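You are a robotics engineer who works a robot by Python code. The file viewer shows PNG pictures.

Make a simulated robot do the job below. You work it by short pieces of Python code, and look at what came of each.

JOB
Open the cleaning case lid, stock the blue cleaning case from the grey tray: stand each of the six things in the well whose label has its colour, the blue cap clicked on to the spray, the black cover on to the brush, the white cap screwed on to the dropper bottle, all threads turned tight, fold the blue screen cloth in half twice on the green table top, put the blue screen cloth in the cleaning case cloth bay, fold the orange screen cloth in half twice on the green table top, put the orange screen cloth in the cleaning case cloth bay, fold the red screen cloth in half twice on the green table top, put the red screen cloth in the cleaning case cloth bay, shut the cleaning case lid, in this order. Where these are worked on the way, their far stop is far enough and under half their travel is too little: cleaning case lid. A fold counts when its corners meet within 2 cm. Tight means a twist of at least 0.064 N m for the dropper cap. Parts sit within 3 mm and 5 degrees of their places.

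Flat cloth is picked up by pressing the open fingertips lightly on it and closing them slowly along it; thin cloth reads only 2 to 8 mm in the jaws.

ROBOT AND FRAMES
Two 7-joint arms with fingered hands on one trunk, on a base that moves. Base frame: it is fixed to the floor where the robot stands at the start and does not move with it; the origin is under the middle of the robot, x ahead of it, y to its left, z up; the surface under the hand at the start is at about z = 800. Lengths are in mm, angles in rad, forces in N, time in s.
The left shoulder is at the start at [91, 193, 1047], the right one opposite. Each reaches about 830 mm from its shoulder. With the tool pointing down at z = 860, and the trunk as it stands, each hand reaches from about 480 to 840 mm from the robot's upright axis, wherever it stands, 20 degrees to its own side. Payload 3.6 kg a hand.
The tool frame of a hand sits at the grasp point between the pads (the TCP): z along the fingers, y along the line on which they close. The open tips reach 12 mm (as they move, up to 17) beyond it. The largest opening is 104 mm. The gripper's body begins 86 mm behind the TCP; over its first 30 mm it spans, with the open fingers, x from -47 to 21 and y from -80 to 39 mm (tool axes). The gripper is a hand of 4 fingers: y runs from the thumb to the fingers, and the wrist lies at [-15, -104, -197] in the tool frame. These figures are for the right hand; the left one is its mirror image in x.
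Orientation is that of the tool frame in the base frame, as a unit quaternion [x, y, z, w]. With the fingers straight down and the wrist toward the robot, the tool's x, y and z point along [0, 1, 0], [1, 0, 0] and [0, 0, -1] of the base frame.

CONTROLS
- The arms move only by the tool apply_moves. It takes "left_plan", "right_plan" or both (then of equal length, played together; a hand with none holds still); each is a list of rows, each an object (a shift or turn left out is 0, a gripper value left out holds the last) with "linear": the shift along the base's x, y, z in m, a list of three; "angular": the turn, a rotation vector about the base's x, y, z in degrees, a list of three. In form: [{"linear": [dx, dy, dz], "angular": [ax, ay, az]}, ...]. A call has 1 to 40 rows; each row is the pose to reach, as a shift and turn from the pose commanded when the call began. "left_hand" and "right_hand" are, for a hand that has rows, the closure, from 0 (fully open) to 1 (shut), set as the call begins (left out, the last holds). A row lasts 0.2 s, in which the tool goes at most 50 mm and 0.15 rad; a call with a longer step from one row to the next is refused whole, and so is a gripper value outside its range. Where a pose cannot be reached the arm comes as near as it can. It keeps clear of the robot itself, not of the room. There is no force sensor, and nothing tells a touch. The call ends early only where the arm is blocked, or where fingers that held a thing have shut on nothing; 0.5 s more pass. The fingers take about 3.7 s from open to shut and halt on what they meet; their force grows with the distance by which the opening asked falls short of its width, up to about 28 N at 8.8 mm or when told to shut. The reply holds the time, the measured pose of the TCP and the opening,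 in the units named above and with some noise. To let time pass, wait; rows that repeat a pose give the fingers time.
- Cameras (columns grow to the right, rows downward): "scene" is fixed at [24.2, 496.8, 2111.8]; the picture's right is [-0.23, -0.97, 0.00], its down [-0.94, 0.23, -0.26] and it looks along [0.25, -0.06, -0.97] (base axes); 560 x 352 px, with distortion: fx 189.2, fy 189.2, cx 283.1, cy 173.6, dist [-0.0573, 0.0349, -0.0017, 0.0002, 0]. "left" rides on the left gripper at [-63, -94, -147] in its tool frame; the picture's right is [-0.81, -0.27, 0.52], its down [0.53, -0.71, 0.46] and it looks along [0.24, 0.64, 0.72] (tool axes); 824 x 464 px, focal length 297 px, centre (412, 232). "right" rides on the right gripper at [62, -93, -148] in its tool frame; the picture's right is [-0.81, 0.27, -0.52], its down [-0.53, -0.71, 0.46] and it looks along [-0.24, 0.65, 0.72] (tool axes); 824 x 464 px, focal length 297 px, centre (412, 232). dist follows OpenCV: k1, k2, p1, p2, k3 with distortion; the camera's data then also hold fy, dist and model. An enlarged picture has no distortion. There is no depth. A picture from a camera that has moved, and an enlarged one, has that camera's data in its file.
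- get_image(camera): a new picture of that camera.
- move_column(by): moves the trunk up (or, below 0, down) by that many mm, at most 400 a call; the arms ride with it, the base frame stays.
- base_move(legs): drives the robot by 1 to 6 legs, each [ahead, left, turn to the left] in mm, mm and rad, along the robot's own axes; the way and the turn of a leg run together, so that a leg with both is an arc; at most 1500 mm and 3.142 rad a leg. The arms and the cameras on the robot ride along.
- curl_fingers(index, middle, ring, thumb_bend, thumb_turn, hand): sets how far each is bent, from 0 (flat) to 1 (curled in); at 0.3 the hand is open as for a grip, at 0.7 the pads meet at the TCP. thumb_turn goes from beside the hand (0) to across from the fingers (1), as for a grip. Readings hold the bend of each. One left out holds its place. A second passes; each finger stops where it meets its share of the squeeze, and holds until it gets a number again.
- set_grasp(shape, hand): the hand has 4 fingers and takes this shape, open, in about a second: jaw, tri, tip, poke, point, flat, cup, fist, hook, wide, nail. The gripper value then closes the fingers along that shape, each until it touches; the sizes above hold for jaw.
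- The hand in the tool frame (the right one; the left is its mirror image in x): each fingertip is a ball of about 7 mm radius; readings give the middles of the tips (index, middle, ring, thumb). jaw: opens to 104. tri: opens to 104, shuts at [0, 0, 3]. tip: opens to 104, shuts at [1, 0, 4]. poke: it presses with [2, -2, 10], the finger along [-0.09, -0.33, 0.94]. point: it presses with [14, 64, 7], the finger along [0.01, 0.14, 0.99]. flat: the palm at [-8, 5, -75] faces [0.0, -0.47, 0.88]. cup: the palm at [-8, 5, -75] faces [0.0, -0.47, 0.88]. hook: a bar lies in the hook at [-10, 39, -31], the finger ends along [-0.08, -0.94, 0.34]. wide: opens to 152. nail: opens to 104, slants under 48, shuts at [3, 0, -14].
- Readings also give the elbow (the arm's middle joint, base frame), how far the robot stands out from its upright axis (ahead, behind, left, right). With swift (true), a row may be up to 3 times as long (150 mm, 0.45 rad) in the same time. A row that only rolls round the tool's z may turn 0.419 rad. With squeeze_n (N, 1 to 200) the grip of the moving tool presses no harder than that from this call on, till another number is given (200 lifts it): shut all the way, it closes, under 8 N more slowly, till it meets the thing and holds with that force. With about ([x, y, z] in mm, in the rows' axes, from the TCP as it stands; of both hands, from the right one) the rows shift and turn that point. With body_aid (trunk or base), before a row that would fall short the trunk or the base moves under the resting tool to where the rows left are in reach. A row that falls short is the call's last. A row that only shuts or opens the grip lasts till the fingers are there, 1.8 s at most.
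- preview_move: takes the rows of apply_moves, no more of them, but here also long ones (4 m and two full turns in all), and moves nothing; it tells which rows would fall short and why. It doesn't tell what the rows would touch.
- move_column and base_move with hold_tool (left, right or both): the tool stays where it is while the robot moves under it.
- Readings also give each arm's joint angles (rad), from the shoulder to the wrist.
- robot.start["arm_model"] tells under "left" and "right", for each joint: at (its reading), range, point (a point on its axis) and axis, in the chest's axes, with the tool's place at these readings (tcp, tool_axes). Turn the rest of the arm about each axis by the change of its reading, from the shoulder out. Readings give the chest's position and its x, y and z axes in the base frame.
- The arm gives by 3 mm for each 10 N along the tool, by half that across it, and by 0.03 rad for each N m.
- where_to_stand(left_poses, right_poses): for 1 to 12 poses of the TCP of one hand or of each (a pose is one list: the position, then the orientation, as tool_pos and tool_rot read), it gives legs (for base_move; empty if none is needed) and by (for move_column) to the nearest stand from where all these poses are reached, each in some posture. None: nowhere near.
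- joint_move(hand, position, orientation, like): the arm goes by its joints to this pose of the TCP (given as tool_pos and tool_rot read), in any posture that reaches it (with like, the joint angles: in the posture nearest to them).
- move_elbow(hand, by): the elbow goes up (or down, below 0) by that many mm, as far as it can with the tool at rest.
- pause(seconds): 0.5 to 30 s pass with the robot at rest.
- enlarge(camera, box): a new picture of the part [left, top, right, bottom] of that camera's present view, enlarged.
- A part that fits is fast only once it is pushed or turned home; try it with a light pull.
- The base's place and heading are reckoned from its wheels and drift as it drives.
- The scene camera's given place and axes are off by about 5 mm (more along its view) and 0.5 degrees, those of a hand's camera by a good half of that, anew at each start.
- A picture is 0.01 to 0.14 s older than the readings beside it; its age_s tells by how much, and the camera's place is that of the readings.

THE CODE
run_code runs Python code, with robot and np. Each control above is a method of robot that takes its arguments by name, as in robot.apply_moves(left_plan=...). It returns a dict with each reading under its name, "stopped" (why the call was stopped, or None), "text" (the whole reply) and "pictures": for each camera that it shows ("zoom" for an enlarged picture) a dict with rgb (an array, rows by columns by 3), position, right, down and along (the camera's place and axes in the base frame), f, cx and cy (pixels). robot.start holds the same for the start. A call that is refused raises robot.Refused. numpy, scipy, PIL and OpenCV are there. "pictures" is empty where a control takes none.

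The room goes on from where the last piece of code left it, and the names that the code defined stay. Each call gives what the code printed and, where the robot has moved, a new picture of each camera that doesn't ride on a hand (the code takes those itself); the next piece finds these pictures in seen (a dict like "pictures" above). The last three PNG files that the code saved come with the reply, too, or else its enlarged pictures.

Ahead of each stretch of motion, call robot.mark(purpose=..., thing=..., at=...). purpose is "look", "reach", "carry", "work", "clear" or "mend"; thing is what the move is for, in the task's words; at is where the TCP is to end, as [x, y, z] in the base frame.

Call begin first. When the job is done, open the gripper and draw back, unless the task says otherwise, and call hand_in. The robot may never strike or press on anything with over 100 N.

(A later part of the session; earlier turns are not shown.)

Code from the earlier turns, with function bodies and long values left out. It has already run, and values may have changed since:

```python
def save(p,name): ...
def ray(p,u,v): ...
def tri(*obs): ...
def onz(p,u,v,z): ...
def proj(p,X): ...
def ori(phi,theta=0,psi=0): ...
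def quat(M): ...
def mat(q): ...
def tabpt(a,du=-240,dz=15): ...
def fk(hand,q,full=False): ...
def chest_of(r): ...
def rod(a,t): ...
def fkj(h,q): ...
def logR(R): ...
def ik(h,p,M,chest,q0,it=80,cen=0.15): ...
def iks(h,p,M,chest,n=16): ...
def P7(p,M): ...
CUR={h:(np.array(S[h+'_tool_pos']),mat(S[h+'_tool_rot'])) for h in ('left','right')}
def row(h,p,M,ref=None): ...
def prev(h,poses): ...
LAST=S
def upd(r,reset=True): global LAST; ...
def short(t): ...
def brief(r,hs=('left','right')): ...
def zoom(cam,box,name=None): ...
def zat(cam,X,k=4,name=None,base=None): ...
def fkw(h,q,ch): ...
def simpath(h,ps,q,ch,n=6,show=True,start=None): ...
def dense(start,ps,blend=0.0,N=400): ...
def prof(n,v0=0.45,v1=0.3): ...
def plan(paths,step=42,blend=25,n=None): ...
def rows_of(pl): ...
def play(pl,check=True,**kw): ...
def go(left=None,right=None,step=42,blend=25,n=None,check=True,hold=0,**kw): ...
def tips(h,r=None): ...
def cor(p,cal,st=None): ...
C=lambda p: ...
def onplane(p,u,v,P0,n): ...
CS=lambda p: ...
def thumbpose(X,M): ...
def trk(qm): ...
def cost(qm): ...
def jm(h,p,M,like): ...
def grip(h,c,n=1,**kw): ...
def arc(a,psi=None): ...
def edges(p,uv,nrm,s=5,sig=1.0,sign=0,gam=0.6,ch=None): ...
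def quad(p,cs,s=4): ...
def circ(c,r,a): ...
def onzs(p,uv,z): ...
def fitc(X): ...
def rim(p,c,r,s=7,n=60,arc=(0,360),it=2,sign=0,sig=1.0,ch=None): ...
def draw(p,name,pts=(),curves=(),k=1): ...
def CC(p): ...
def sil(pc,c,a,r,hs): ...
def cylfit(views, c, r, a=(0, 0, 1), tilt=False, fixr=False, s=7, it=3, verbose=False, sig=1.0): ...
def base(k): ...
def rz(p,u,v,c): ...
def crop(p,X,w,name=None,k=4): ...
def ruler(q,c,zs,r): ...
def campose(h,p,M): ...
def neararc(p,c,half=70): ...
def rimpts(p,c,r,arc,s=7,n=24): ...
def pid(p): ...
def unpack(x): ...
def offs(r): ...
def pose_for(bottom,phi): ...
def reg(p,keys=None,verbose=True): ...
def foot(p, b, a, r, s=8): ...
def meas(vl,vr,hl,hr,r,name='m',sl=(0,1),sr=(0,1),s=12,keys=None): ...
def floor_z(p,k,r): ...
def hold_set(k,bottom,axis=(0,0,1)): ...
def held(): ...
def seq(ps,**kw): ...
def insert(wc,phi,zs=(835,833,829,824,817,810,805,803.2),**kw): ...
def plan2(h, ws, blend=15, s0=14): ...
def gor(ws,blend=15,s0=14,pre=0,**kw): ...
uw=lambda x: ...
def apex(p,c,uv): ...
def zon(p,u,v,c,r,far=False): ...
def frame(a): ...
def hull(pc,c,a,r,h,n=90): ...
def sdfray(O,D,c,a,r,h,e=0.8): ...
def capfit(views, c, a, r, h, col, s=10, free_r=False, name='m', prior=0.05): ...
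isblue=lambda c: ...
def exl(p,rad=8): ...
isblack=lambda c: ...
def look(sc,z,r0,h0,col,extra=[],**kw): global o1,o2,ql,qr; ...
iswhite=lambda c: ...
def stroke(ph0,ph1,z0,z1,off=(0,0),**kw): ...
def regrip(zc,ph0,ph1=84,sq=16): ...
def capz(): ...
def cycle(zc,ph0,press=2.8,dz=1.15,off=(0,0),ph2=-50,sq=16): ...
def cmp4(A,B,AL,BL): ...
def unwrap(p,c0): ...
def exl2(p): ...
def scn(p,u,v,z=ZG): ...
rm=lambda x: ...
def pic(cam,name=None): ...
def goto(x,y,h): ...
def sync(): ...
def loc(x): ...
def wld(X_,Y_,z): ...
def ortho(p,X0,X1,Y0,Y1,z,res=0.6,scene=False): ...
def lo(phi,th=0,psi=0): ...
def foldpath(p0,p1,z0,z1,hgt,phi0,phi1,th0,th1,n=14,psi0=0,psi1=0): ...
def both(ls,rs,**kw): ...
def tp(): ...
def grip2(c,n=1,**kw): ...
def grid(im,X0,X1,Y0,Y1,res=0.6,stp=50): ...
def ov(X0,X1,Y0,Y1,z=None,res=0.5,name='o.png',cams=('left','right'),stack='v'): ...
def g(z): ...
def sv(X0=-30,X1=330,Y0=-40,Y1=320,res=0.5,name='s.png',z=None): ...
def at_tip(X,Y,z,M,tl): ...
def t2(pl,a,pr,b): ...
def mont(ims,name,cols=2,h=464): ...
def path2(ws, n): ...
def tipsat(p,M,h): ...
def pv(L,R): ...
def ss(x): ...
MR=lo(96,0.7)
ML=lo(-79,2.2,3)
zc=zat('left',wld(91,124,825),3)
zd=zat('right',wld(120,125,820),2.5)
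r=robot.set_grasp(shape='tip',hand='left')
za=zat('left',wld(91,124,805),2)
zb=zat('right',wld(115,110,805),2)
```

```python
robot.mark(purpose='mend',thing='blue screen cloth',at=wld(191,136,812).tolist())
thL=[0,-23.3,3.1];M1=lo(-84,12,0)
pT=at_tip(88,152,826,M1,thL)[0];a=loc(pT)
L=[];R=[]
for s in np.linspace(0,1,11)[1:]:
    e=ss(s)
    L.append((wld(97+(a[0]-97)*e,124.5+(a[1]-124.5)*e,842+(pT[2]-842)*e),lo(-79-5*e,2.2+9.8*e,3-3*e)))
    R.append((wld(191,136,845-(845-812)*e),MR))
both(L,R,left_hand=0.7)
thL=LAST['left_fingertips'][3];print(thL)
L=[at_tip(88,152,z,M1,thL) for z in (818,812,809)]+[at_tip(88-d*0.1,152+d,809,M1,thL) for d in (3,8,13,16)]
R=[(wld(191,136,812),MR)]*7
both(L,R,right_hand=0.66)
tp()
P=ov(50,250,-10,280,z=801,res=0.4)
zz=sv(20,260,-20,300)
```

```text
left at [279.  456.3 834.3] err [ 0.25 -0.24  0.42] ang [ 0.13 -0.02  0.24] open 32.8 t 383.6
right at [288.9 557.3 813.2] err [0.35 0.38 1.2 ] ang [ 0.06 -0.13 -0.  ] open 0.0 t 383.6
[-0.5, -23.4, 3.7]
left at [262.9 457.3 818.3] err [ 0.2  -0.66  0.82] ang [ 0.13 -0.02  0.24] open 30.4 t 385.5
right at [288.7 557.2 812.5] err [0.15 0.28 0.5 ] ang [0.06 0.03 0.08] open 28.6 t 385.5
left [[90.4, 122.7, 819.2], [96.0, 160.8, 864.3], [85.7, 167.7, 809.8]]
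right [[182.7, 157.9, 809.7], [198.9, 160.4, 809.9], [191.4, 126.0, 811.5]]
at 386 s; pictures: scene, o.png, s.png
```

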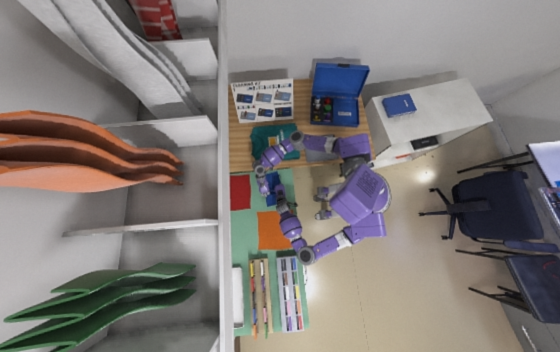

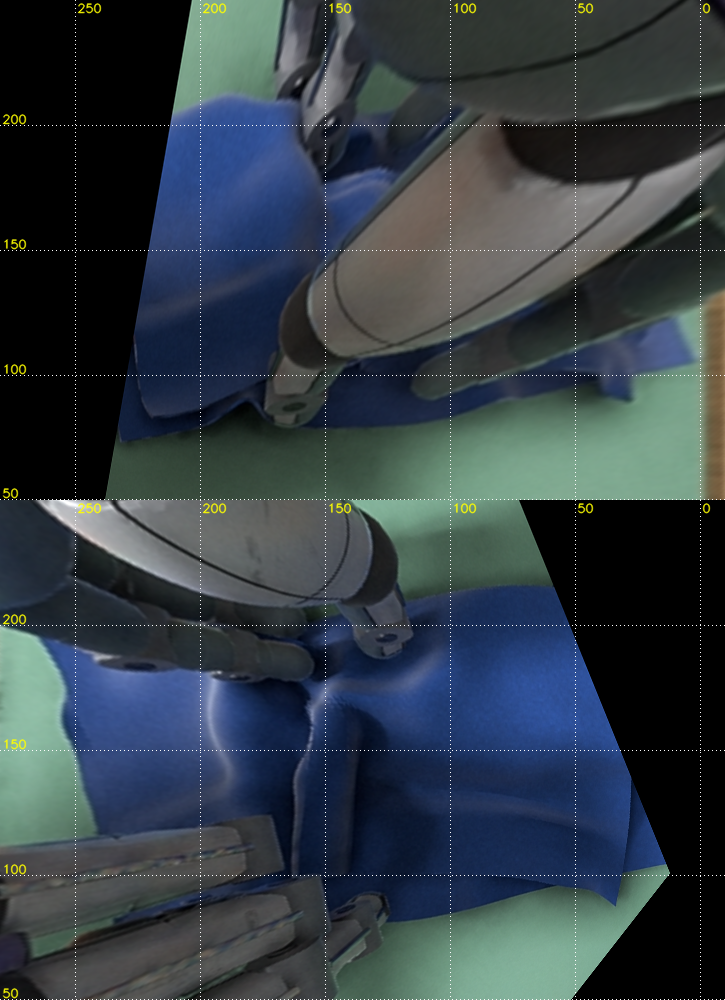

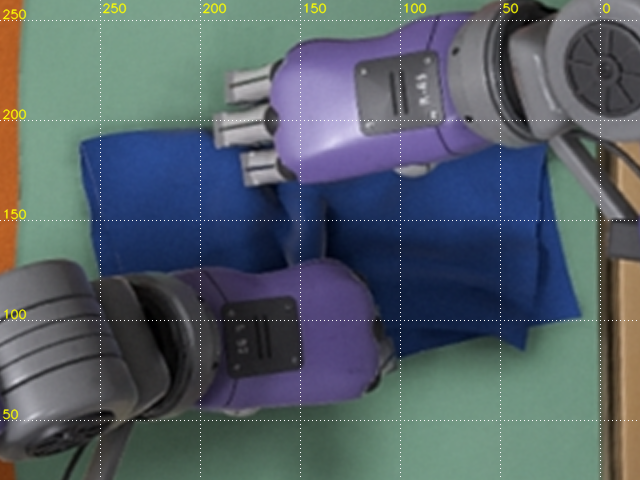

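```python
robot.mark(purpose='mend',thing='blue screen cloth',at=wld(115,70,835).tolist())
thR=[0.3,-24.5,3.1];M2=lo(90,14,0);M1=lo(-88,14,0)
pL1=at_tip(84,228,824,M1,thL)[0];pR1=at_tip(125,50,824,M2,thR)[0]
a0=np.r_[loc(CUR['left'][0]),CUR['left'][0][2]];a1=np.r_[loc(pL1),pL1[2]];b0=np.array([191,136,812.]);b1=np.r_[loc(pR1),pR1[2]]
L=[];R=[]
for s in np.linspace(0,1,11)[1:]:
    e=ss((s-0.15)/0.85);hz=26*np.sin(np.pi*min(s*1.15,1))**0.7 if s<0.869 else 0;ex=ss((s-0.45)/0.55)
    a=a0+(a1-a0)*e;b=b0+(b1-b0)*np.array([ex,e,e])
    L.append((wld(a[0],a[1],a[2]+hz*0.6),lo(-84-4*e,12+2*e,0)));R.append((wld(b[0],b[1],b[2]+hz),lo(96-6*e,0.7+13.3*e)))
both(L,R)
tp()
P=ov(50,250,-10,280,z=801,res=0.4)
za=zat('left',wld(91,215,805),2);zb=zat('right',wld(115,50,805),2)
mont([za,zb],'z1.png',1)
zz=sv(20,260,-20,300)
```

```text
left at [202.7 463.1 833.5] err [ 0.04 -0.37  0.25] ang [ 0.29 -0.1  -0.07] open 31.2 t 388.3
right at [340.4 482.8 833.1] err [-0.08  0.62  0.16] ang [ 0.11 -0.23  0.07] open 35.6 t 388.3
left [[85.0, 183.0, 835.3], [93.2, 222.2, 879.0], [84.6, 228.7, 824.0]]
right [[119.7, 97.4, 834.5], [136.6, 99.0, 836.0], [125.7, 48.8, 824.0]]
at 388 s; pictures: scene, o.png, z1.png, s.png
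```

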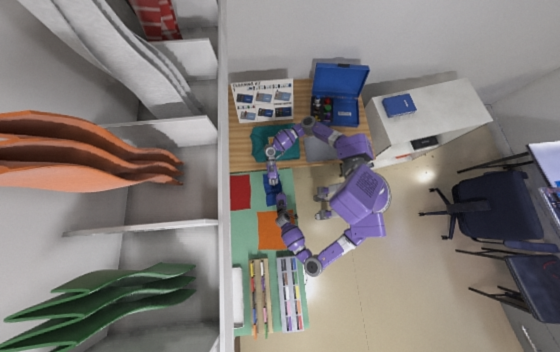

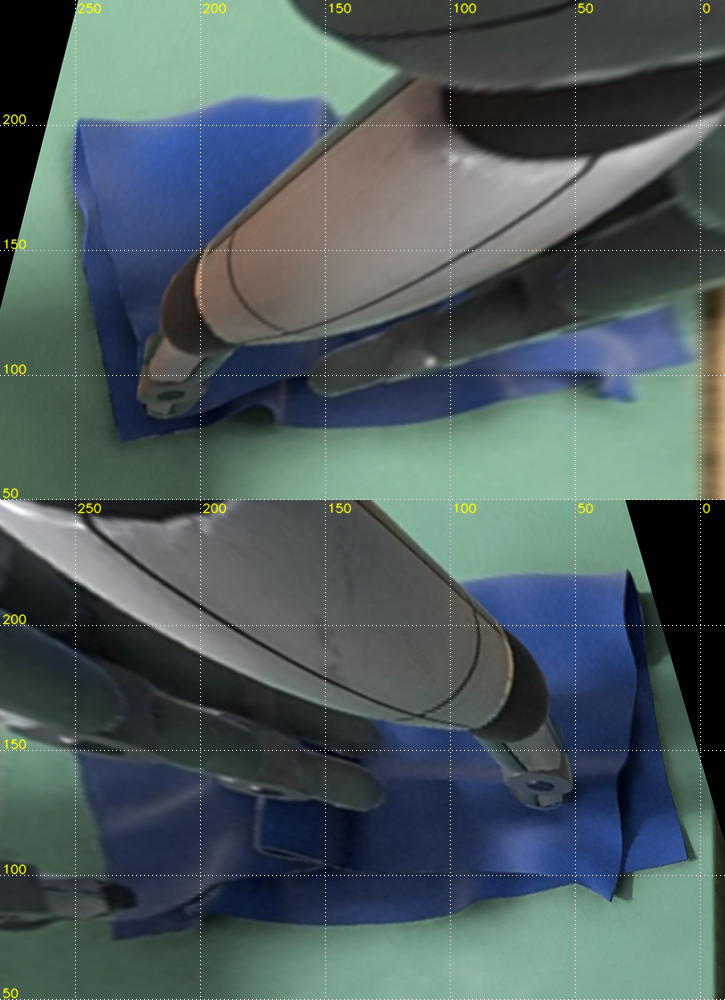

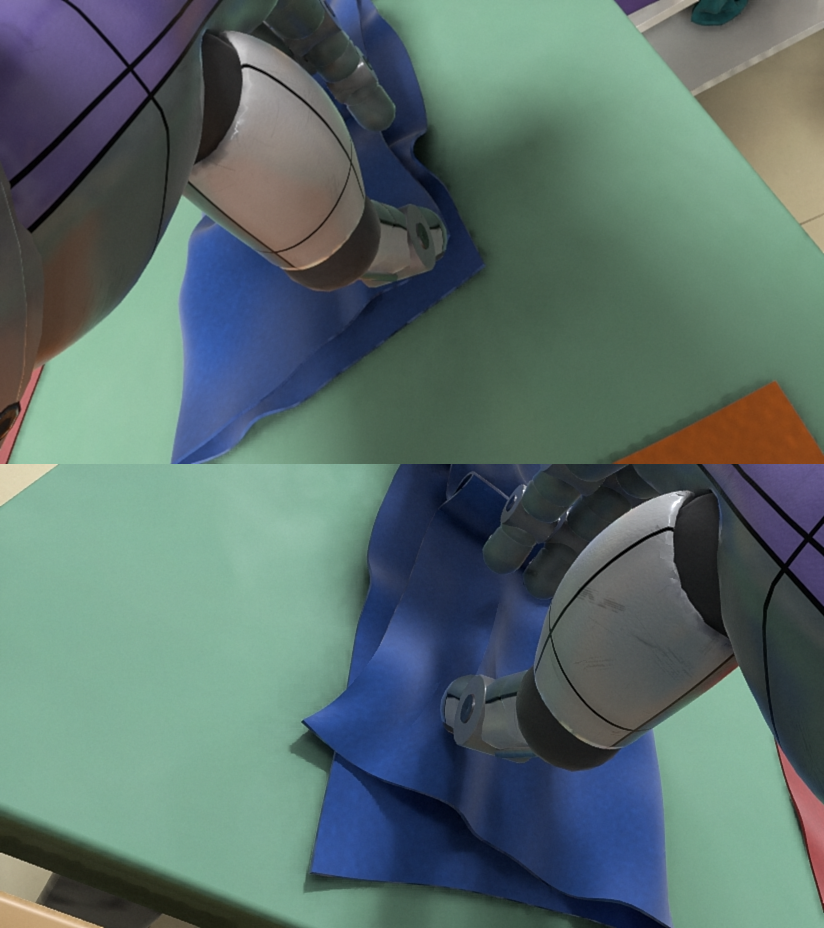

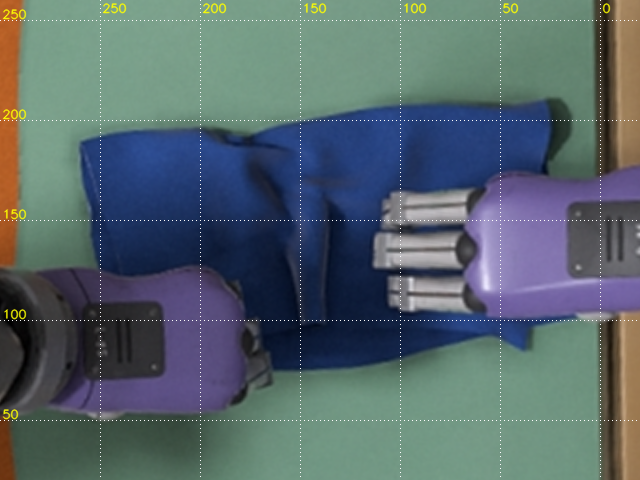

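```python
thR=LAST['right_fingertips'][3];thL=LAST['left_fingertips'][3]
ds=(0.1,0.3,0.55,0.8,0.95,1)
L=[at_tip(x,229.5,z,M1,thL) for x,z in ((94,820),(100,813),(100,808.8))]+[at_tip(100+4*d,229.5+22*d,808.8,M1,thL) for d in ds]
R=[at_tip(125,50,z,M2,thR) for z in (819,813,809.5)]+[at_tip(125+16*d,50-27*d,809.5,M2,thR) for d in ds]
both(L,R)
tp()
P=ov(50,250,-10,280,z=801,res=0.4)
za=zat('left',wld(100,235,805),2);zb=zat('right',wld(125,30,805),2)
mont([za,zb],'z1.png',1)
zz=sv(20,260,-20,300)
```

```text
left at [183.7 485.6 819. ] err [ 0.47 -0.31  0.76] ang [ 0.05 -0.   -0.1 ] open 32.2 t 390.6
right at [368.  494.2 819.8] err [-0.28  0.22  1.12] ang [0.06 0.17 0.09] open 36.4 t 390.6
left [[104.2, 205.3, 820.7], [112.7, 244.5, 864.4], [103.8, 251.0, 809.6]]
right [[135.2, 71.9, 821.4], [152.1, 73.5, 822.8], [142.1, 24.6, 810.2]]
at 391 s; pictures: scene, o.png, z1.png, s.png
```

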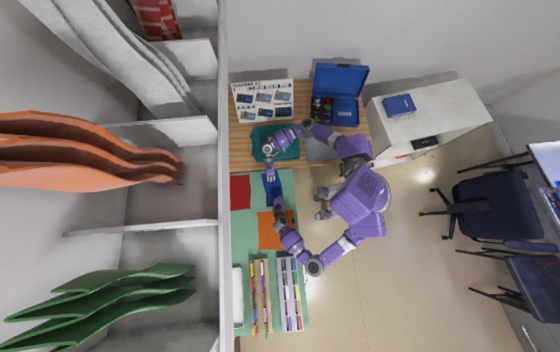

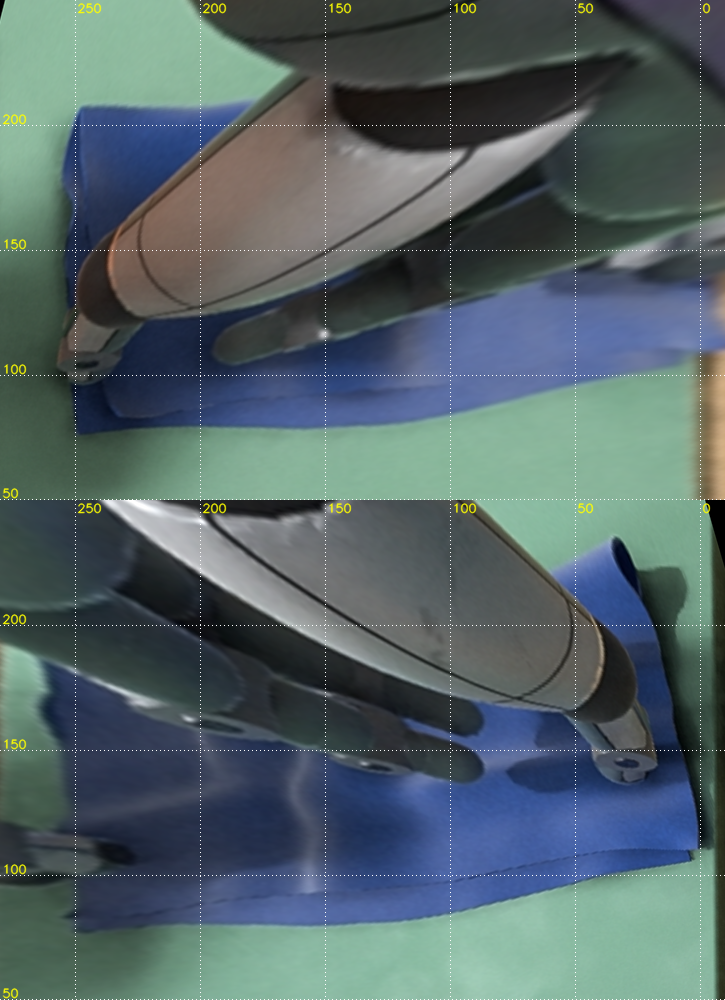

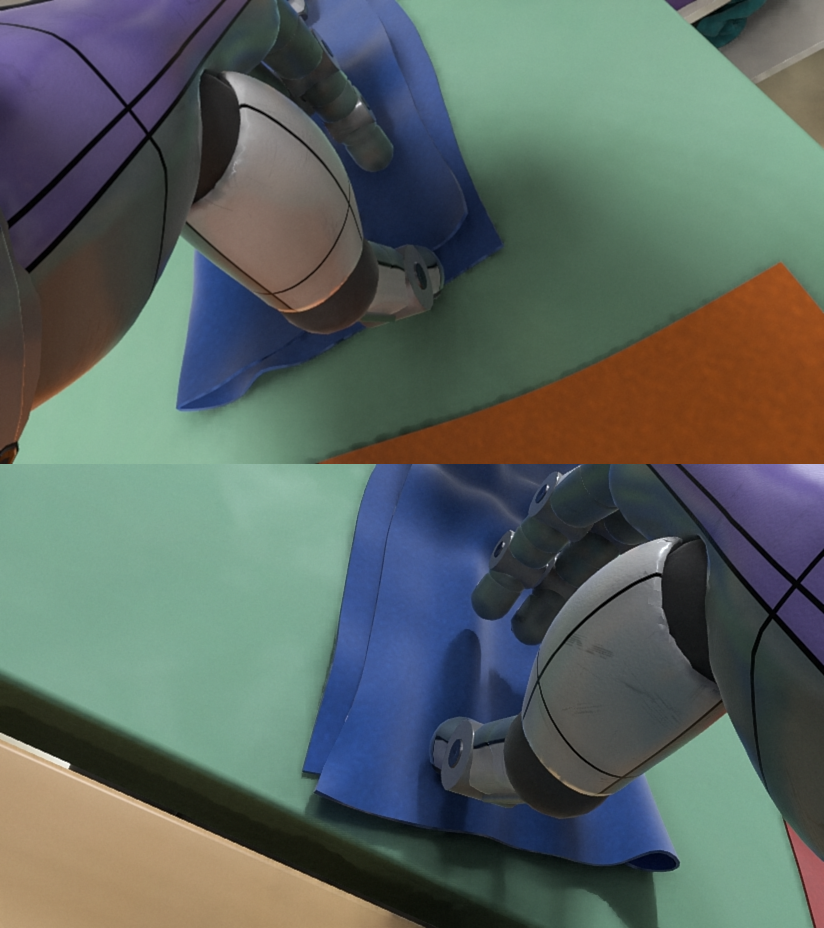

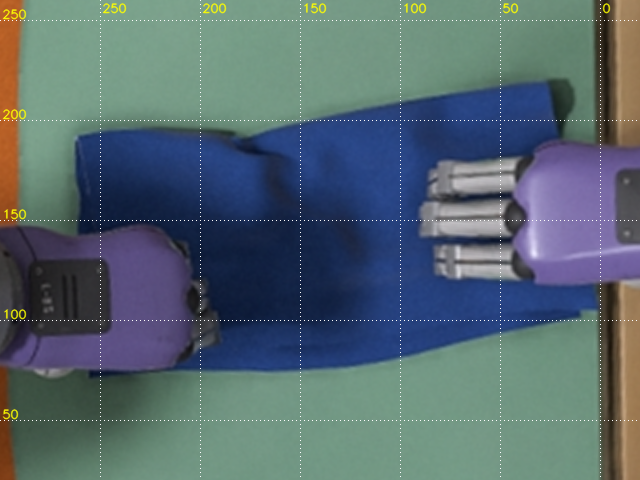

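```python
L=[at_tip(x,y,z,M1,thL) for x,y,z in ((104,251,815),(108,243,820),(113,230,819),(115,225,813),(115,225,809.3),(115.5,228,809.3),(116.5,233,809.3),(117,236,809.3),(117,236.5,809.3))]
play({'left':L})
P=ov(50,250,-10,280,z=801,res=0.4)
robot.mark(purpose='reach',thing='blue screen cloth',at=wld(188,136,811).tolist())
a0=np.r_[loc(CUR['left'][0]),CUR['left'][0][2]];a1=np.array([88,124,826.]);b0=np.r_[loc(CUR['right'][0]),CUR['right'][0][2]];b1=np.array([188,136,828.])
L=[];R=[]
for s in np.linspace(0,1,12)[1:]:
    e=ss((s-0.15)/0.85);hz=18*np.sin(np.pi*s)**0.6;ex=ss((s-0.1)/0.5)
    a=a0+(a1-a0)*np.array([ex,e,e]);b=b0+(b1-b0)*np.array([ex,e,e])
    L.append((wld(a[0],a[1],a[2]+hz),lo(-88+2*e,14-12.8*e,0)));R.append((wld(b[0],b[1],b[2]+hz),lo(90+6*e,14-13.3*e)))
both(L,R,left_hand=0.68,right_hand=0.7)
tp()
P=ov(50,250,-10,280,z=801,res=0.4,name='o2.png')
zz=sv(20,260,-20,300)
```

```text
left at [199.9 495.9 819.4] err [-0.18 -0.51  0.66] ang [ 0.13 -0.09 -0.09] open 32.0 t 392.5
left at [284.5 452.8 826.6] err [ 0.21 -0.51  0.6 ] ang [ 0.05 -0.1   0.06] open 34.3 t 395.2
right at [288.2 554.3 827.9] err [ 0.12  0.34 -0.1 ] ang [0.23 0.19 0.24] open 29.4 t 395.2
left [[89.2, 99.3, 822.9], [96.2, 129.7, 874.4], [85.4, 147.5, 823.3]]
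right [[179.8, 158.0, 823.5], [197.2, 160.1, 824.8], [190.7, 112.5, 824.8]]
at 395 s; pictures: scene, o.png, o2.png, s.png
```

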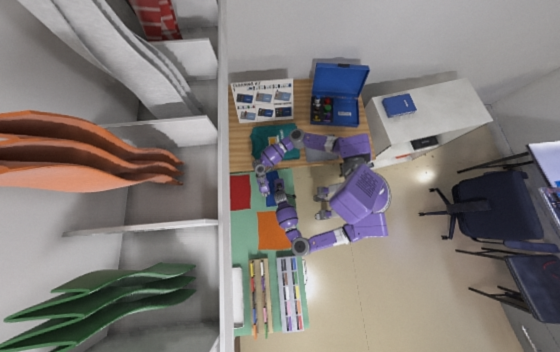

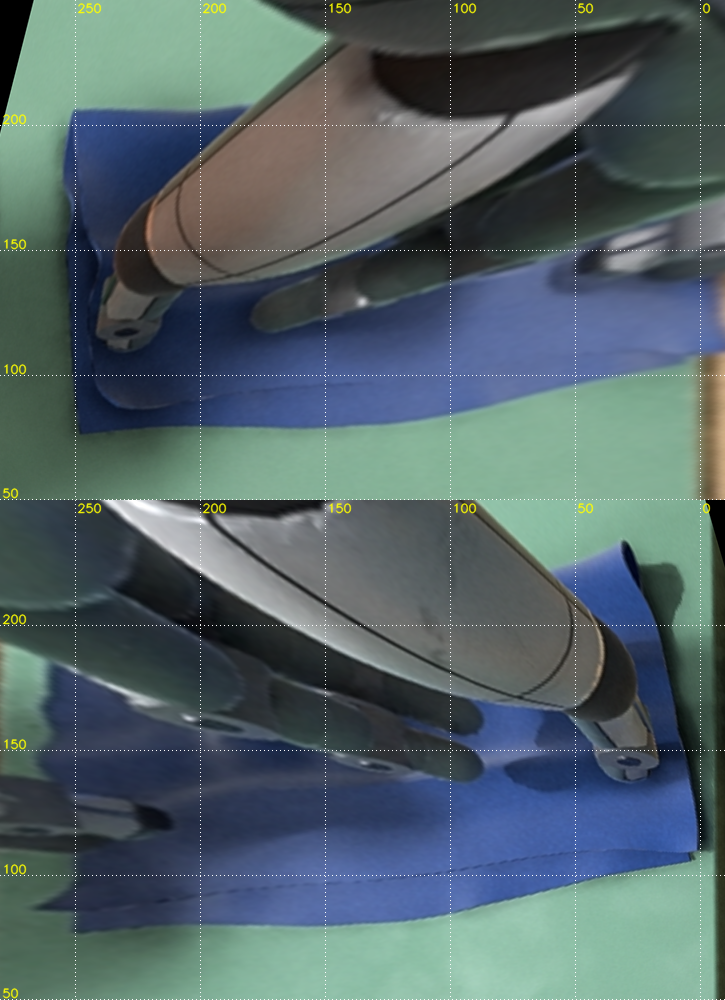

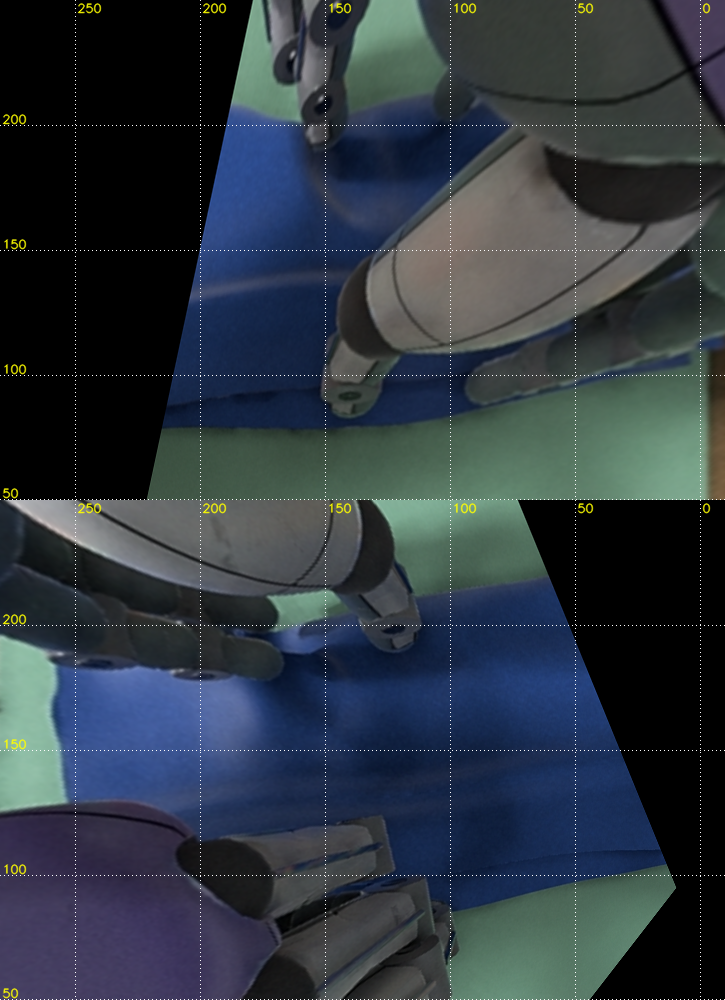

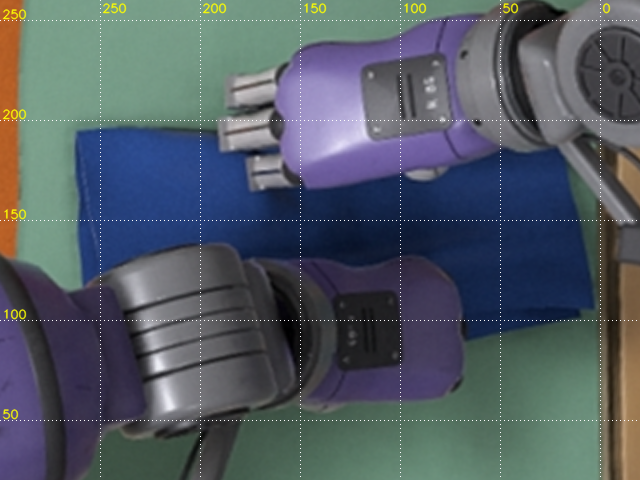

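```python
robot.mark(purpose='work',thing='blue screen cloth',at=wld(185,136,811).tolist())
ML=lo(-84.5,1.4,0);MR=lo(96,0.9)
zs=(820,814,810)
both([(wld(90.7,125,z),ML) for z in zs],[(wld(185,136,z+0.3),MR) for z in zs])
tp()
za=zat('left',wld(91,124,805),4)
grip2(0.85,n=3,squeeze_n=9)
zb=zat('left',wld(91,124,805),4)
tp()
zd=zat('right',wld(150,130,815),2)
mont([za,zb,zd],'z1.png')
```

```text
left at [283.6 455.7 813.1] err [-0.13 -0.44  3.1 ] ang [ 0.2  -0.06  0.1 ] open 34.8 t 396.1
right at [287.1 551.2 813.6] err [-0.51  0.2   3.3 ] ang [ 0.22 -0.01  0.24] open 29.6 t 396.1
left [[92.6, 100.7, 809.4], [98.6, 131.4, 860.9], [87.8, 150.2, 809.4]]
right [[176.6, 158.6, 809.2], [194.0, 160.7, 810.5], [187.5, 113.1, 810.5]]
left open 12.5 err [-0.53 -0.54  1.1 ] [[-2.0, 5.2, 0.5], [7.8, -3.5, -56.7], [24.0, -6.0, -63.1], [0.0, -8.5, 1.0]]
right open 12.5 err [-1.51  0.5   2.  ] [[6.1, 9.0, 3.5], [-11.6, 11.9, 2.9], [-27.8, 7.6, 0.1], [-0.4, -10.5, 2.3]]
t 398.0 None
left [[88.6, 120.1, 810.7], [97.3, 131.0, 867.7], [89.3, 133.9, 809.9]]
right [[178.2, 145.9, 808.9], [195.5, 150.7, 809.7], [186.8, 127.2, 809.8]]
at 398 s; pictures: scene, z1.png
```

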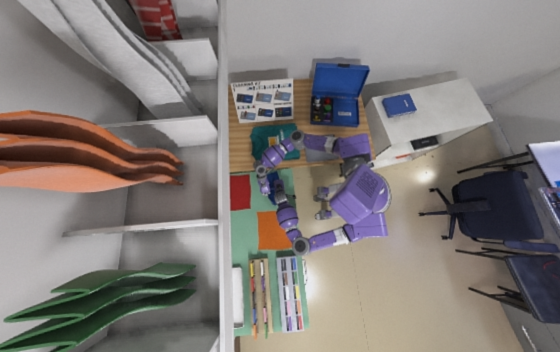

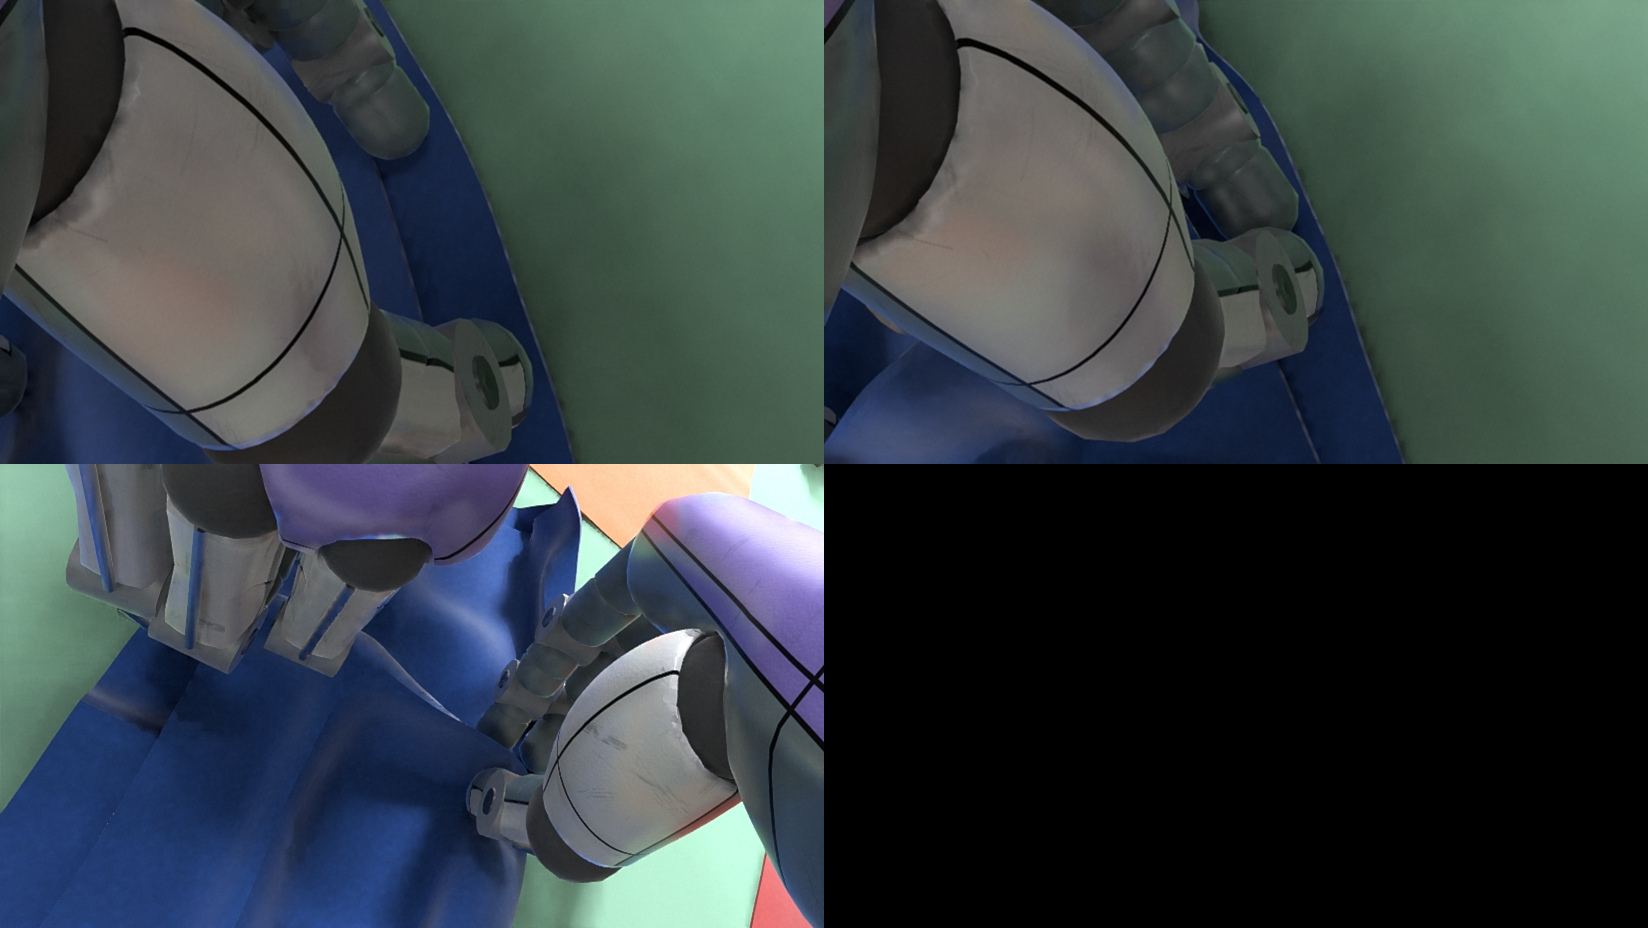

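```python
robot.mark(purpose='mend',thing='blue screen cloth',at=wld(92,113,811).tolist())
ML=lo(-84.5,0.3,0)
play({'left':[(wld(x,y,z),ML) for x,y,z in ((90.7,125,816),(91,123,821),(91.5,119,823),(92,115,823),(92,113,823))]},left_hand=0.68)
tp()
P=ov(50,250,-10,280,z=801,res=0.4)
za=zat('left',wld(91,100,805),3);zb=zat('right',wld(100,90,805),3)
mont([za,zb],'z1.png',1)
```

```text
left at [295.2 455.4 823.8] err [-0.58 -0.14  0.8 ] ang [-0.15 -0.02  0.01] open 34.6 t 399.4
left [[93.2, 89.3, 819.7], [100.7, 118.9, 870.5], [89.6, 137.3, 821.2]]
right [[178.3, 147.1, 809.3], [194.9, 150.6, 808.7], [185.6, 126.8, 810.2]]
at 400 s; pictures: scene, o.png, z1.png
```

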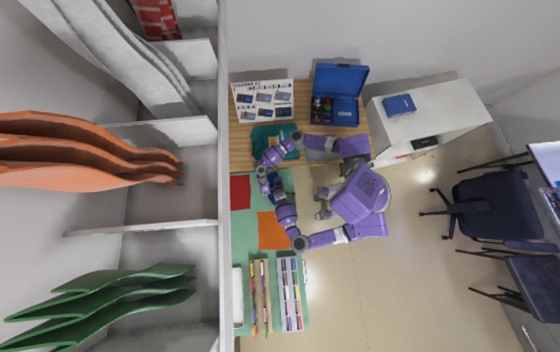

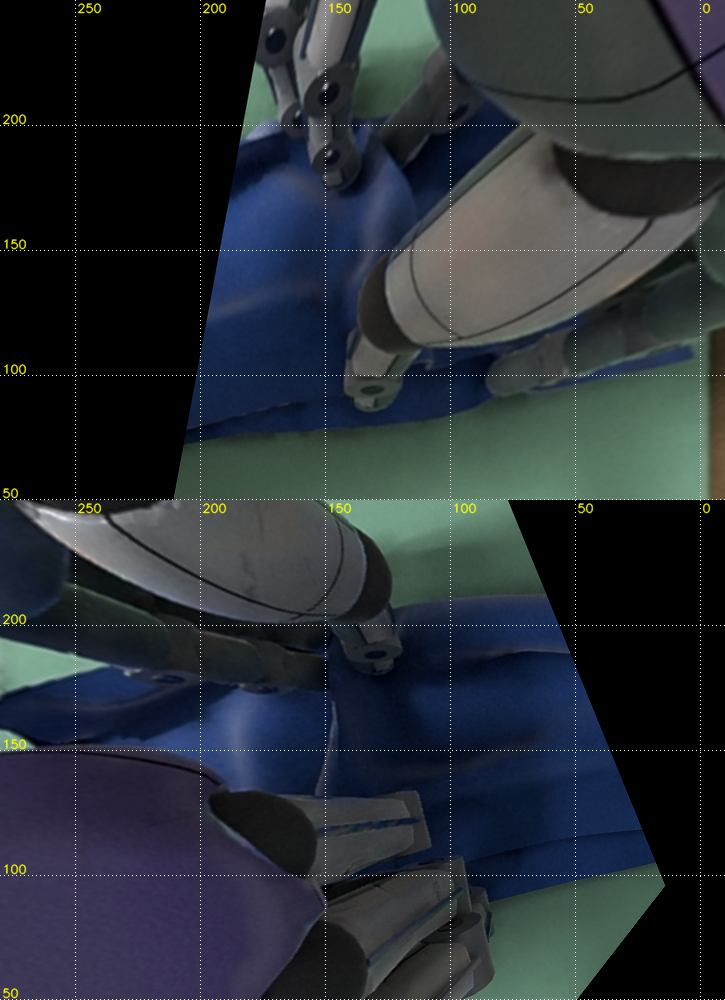

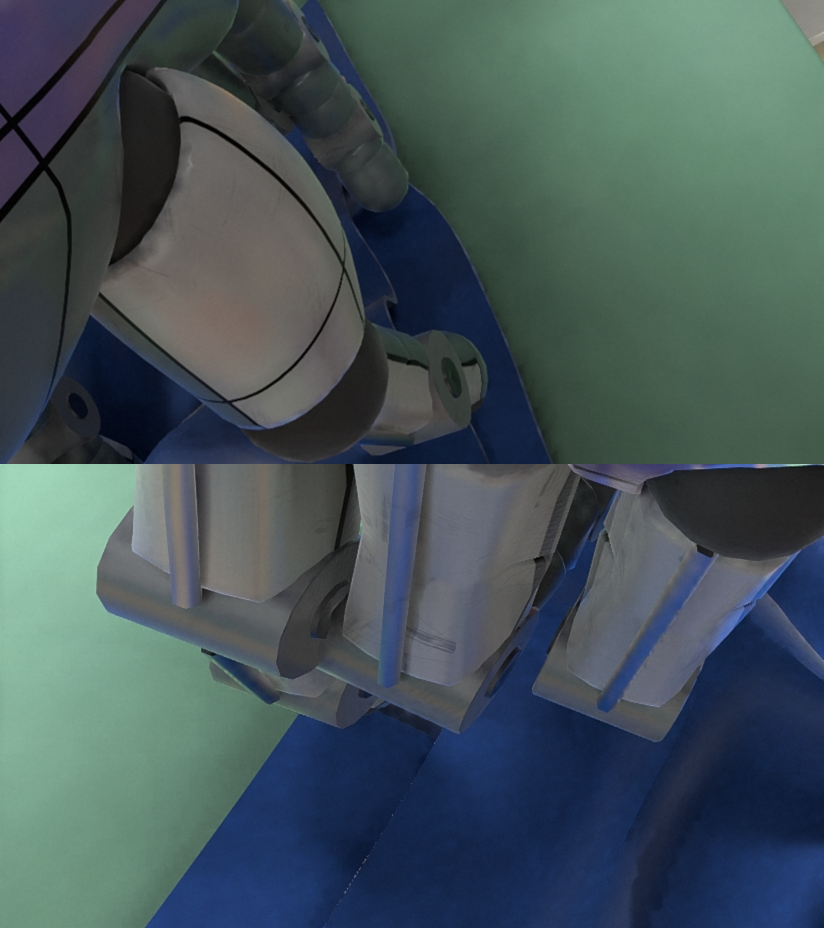

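```python
ML=lo(-79,1.1,0)
play({'left':[(wld(91.5,113.5,z),lo(f,t,0)) for z,f,t in ((819,-81,0.7),(813,-79,1.1),(807.8,-79,1.1))]})
tp()
za=zat('left',wld(91,115,805),4)
play({'left':[(wld(91.5-2.6*s,113.5+13.5*s,807.8-1.2*s),lo(-79,1.1-1.5*s,0)) for s in (0.25,0.5,0.75,1,1)]},left_hand=0.86,squeeze_n=14)
tp();print(LAST['left_fingertips'])
zb=zat('left',wld(91,124,805),4)
zd=zat('right',wld(120,120,815),2)
mont([za,zb,zd],'z1.png')
```

```text
left at [295.9 454.7 813. ] err [ 0.69 -0.43  5.2 ] ang [ 0.06 -0.11 -0.05] open 35.4 t 400.4
left [[94.9, 88.6, 809.3], [99.3, 119.6, 859.6], [86.6, 136.9, 809.2]]
right [[178.1, 147.1, 809.4], [194.7, 150.6, 808.8], [186.6, 126.6, 811.0]]
left at [284.5 453.9 810.6] err [ 3.03 -0.77  4.  ] ang [ 0.26 -0.8   0.11] open 13.8 t 401.9
left [[87.7, 115.6, 809.2], [96.4, 128.7, 868.5], [87.4, 130.5, 809.9]]
right [[178.2, 146.9, 809.4], [194.9, 150.4, 808.8], [186.2, 125.2, 811.0]]
[[-2.5, 7.9, 1.4], [8.8, -2.8, -57.9], [25.6, -6.0, -64.5], [0.1, -6.7, 0.7]]
at 402 s; pictures: scene, z1.png
```

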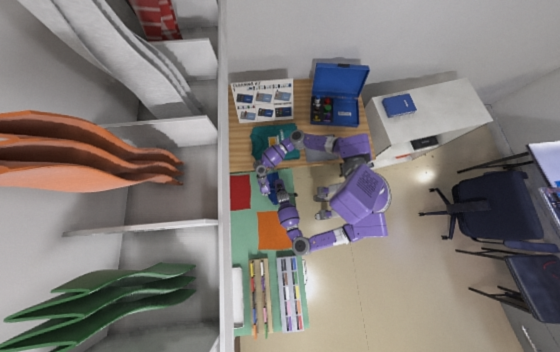

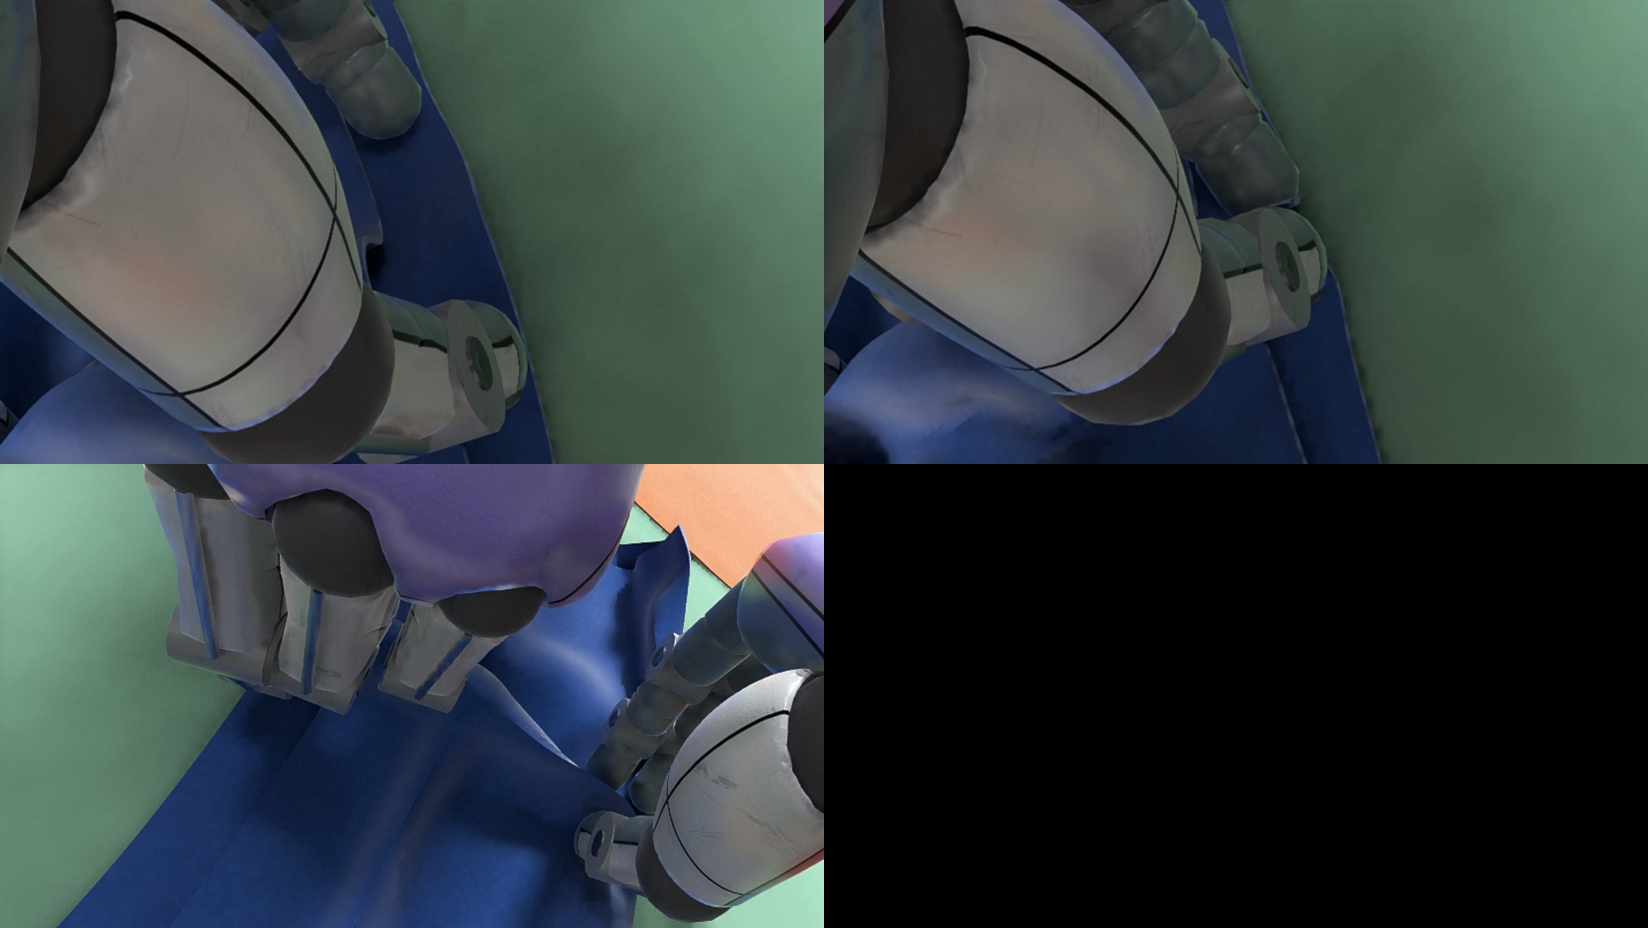

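```python
ML=lo(-79,-0.4,0)
play({'left':[(wld(89.5,126,808),ML)]*2},left_hand=1,squeeze_n=7)
print(LAST['left_fingertips'])
grip('right',1.0,n=2,squeeze_n=12)
zs=(813,821,833,846)
both([(wld(90,126,z),ML) for z in zs],[(wld(185,136,z+1),MR) for z in zs])
tp()
zc=zat('left',wld(91,124,825),2.5);zd=zat('right',wld(130,125,820),2)
mont([zc,zd],'z1.png',1)
```

```text
left at [284.2 453.8 811.8] err [ 1.65 -1.31  3.8 ] ang [ 0.18 -0.72 -0.06] open 9.1 t 402.7
[[0.0, 6.3, 2.7], [8.6, -3.6, -58.5], [25.2, -3.6, -65.9], [0.1, -6.7, 0.7]]
right open 9.1 tips [[5.8, 8.3, 2.2], [-10.1, 8.2, 1.5], [-27.7, 6.3, 0.3], [0.2, -6.8, 0.7]] pos [286.9, 551.3, 812.0] t 403.8 
left at [282.9 455.5 846.4] err [ 0.27 -0.1   0.4 ] ang [ 0.26 -0.31  0.11] open 10.7 t 405.3
right at [287.5 551.3 847.4] err [-0.11  0.3   0.4 ] ang [ 0.22 -0.01  0.24] open 3.4 t 405.3
left [[89.0, 118.0, 843.8], [97.5, 130.8, 904.9], [88.8, 132.3, 845.7]]
right [[177.8, 142.2, 843.6], [195.8, 143.3, 844.8], [185.8, 129.4, 846.6]]
at 406 s; pictures: scene, z1.png
```

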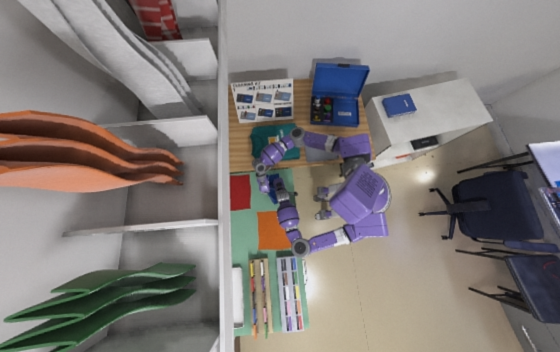

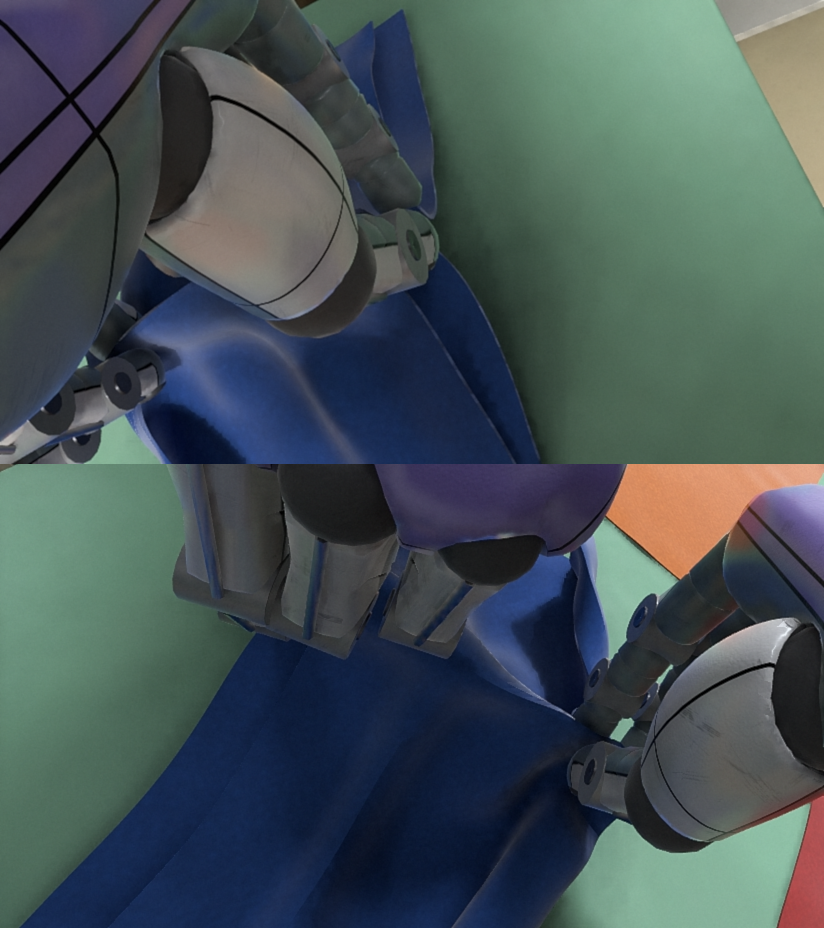

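```python
robot.mark(purpose='work',thing='blue screen cloth',at=wld(183,200,962).tolist())
L=[];R=[]
for s in np.linspace(0,1,10)[1:]:
    z=846+116*(0.5*s+0.5*np.sin(s*np.pi/2));dy=66*ss((s-0.35)/0.65)
    L.append((wld(90-4*s,126+dy+6*s,z),lo(-79-7*s,-0.4)));R.append((wld(185-2*s,136+dy-2*s,z+1),lo(96-4*s,0.9)))
both(L,R)
tp()
pl=pic('left');pr=pic('right');mont([pl,pr],'z2.png',1)
zc=zat('left',wld(110,195,860),2.5);zd=zat('right',wld(110,195,860),2.5)
mont([zc,zd],'z1.png',1)
```

```text
left at [211.6 462.6 962.7] err [ 0.71 -0.32  0.7 ] ang [-0.27 -0.31  0.06] open 10.7 t 407.9
right at [224.1 559.5 962.5] err [ 0.01  0.47 -0.5 ] ang [ 0.03 -0.01  0.11] open 2.9 t 407.9
left [[83.9, 189.7, 960.1], [94.4, 201.4, 1021.2], [85.4, 203.9, 962.0]]
right [[176.6, 206.9, 958.3], [193.2, 207.1, 958.9], [182.1, 195.2, 961.3]]
at 409 s; pictures: scene, z2.png, z1.png
```

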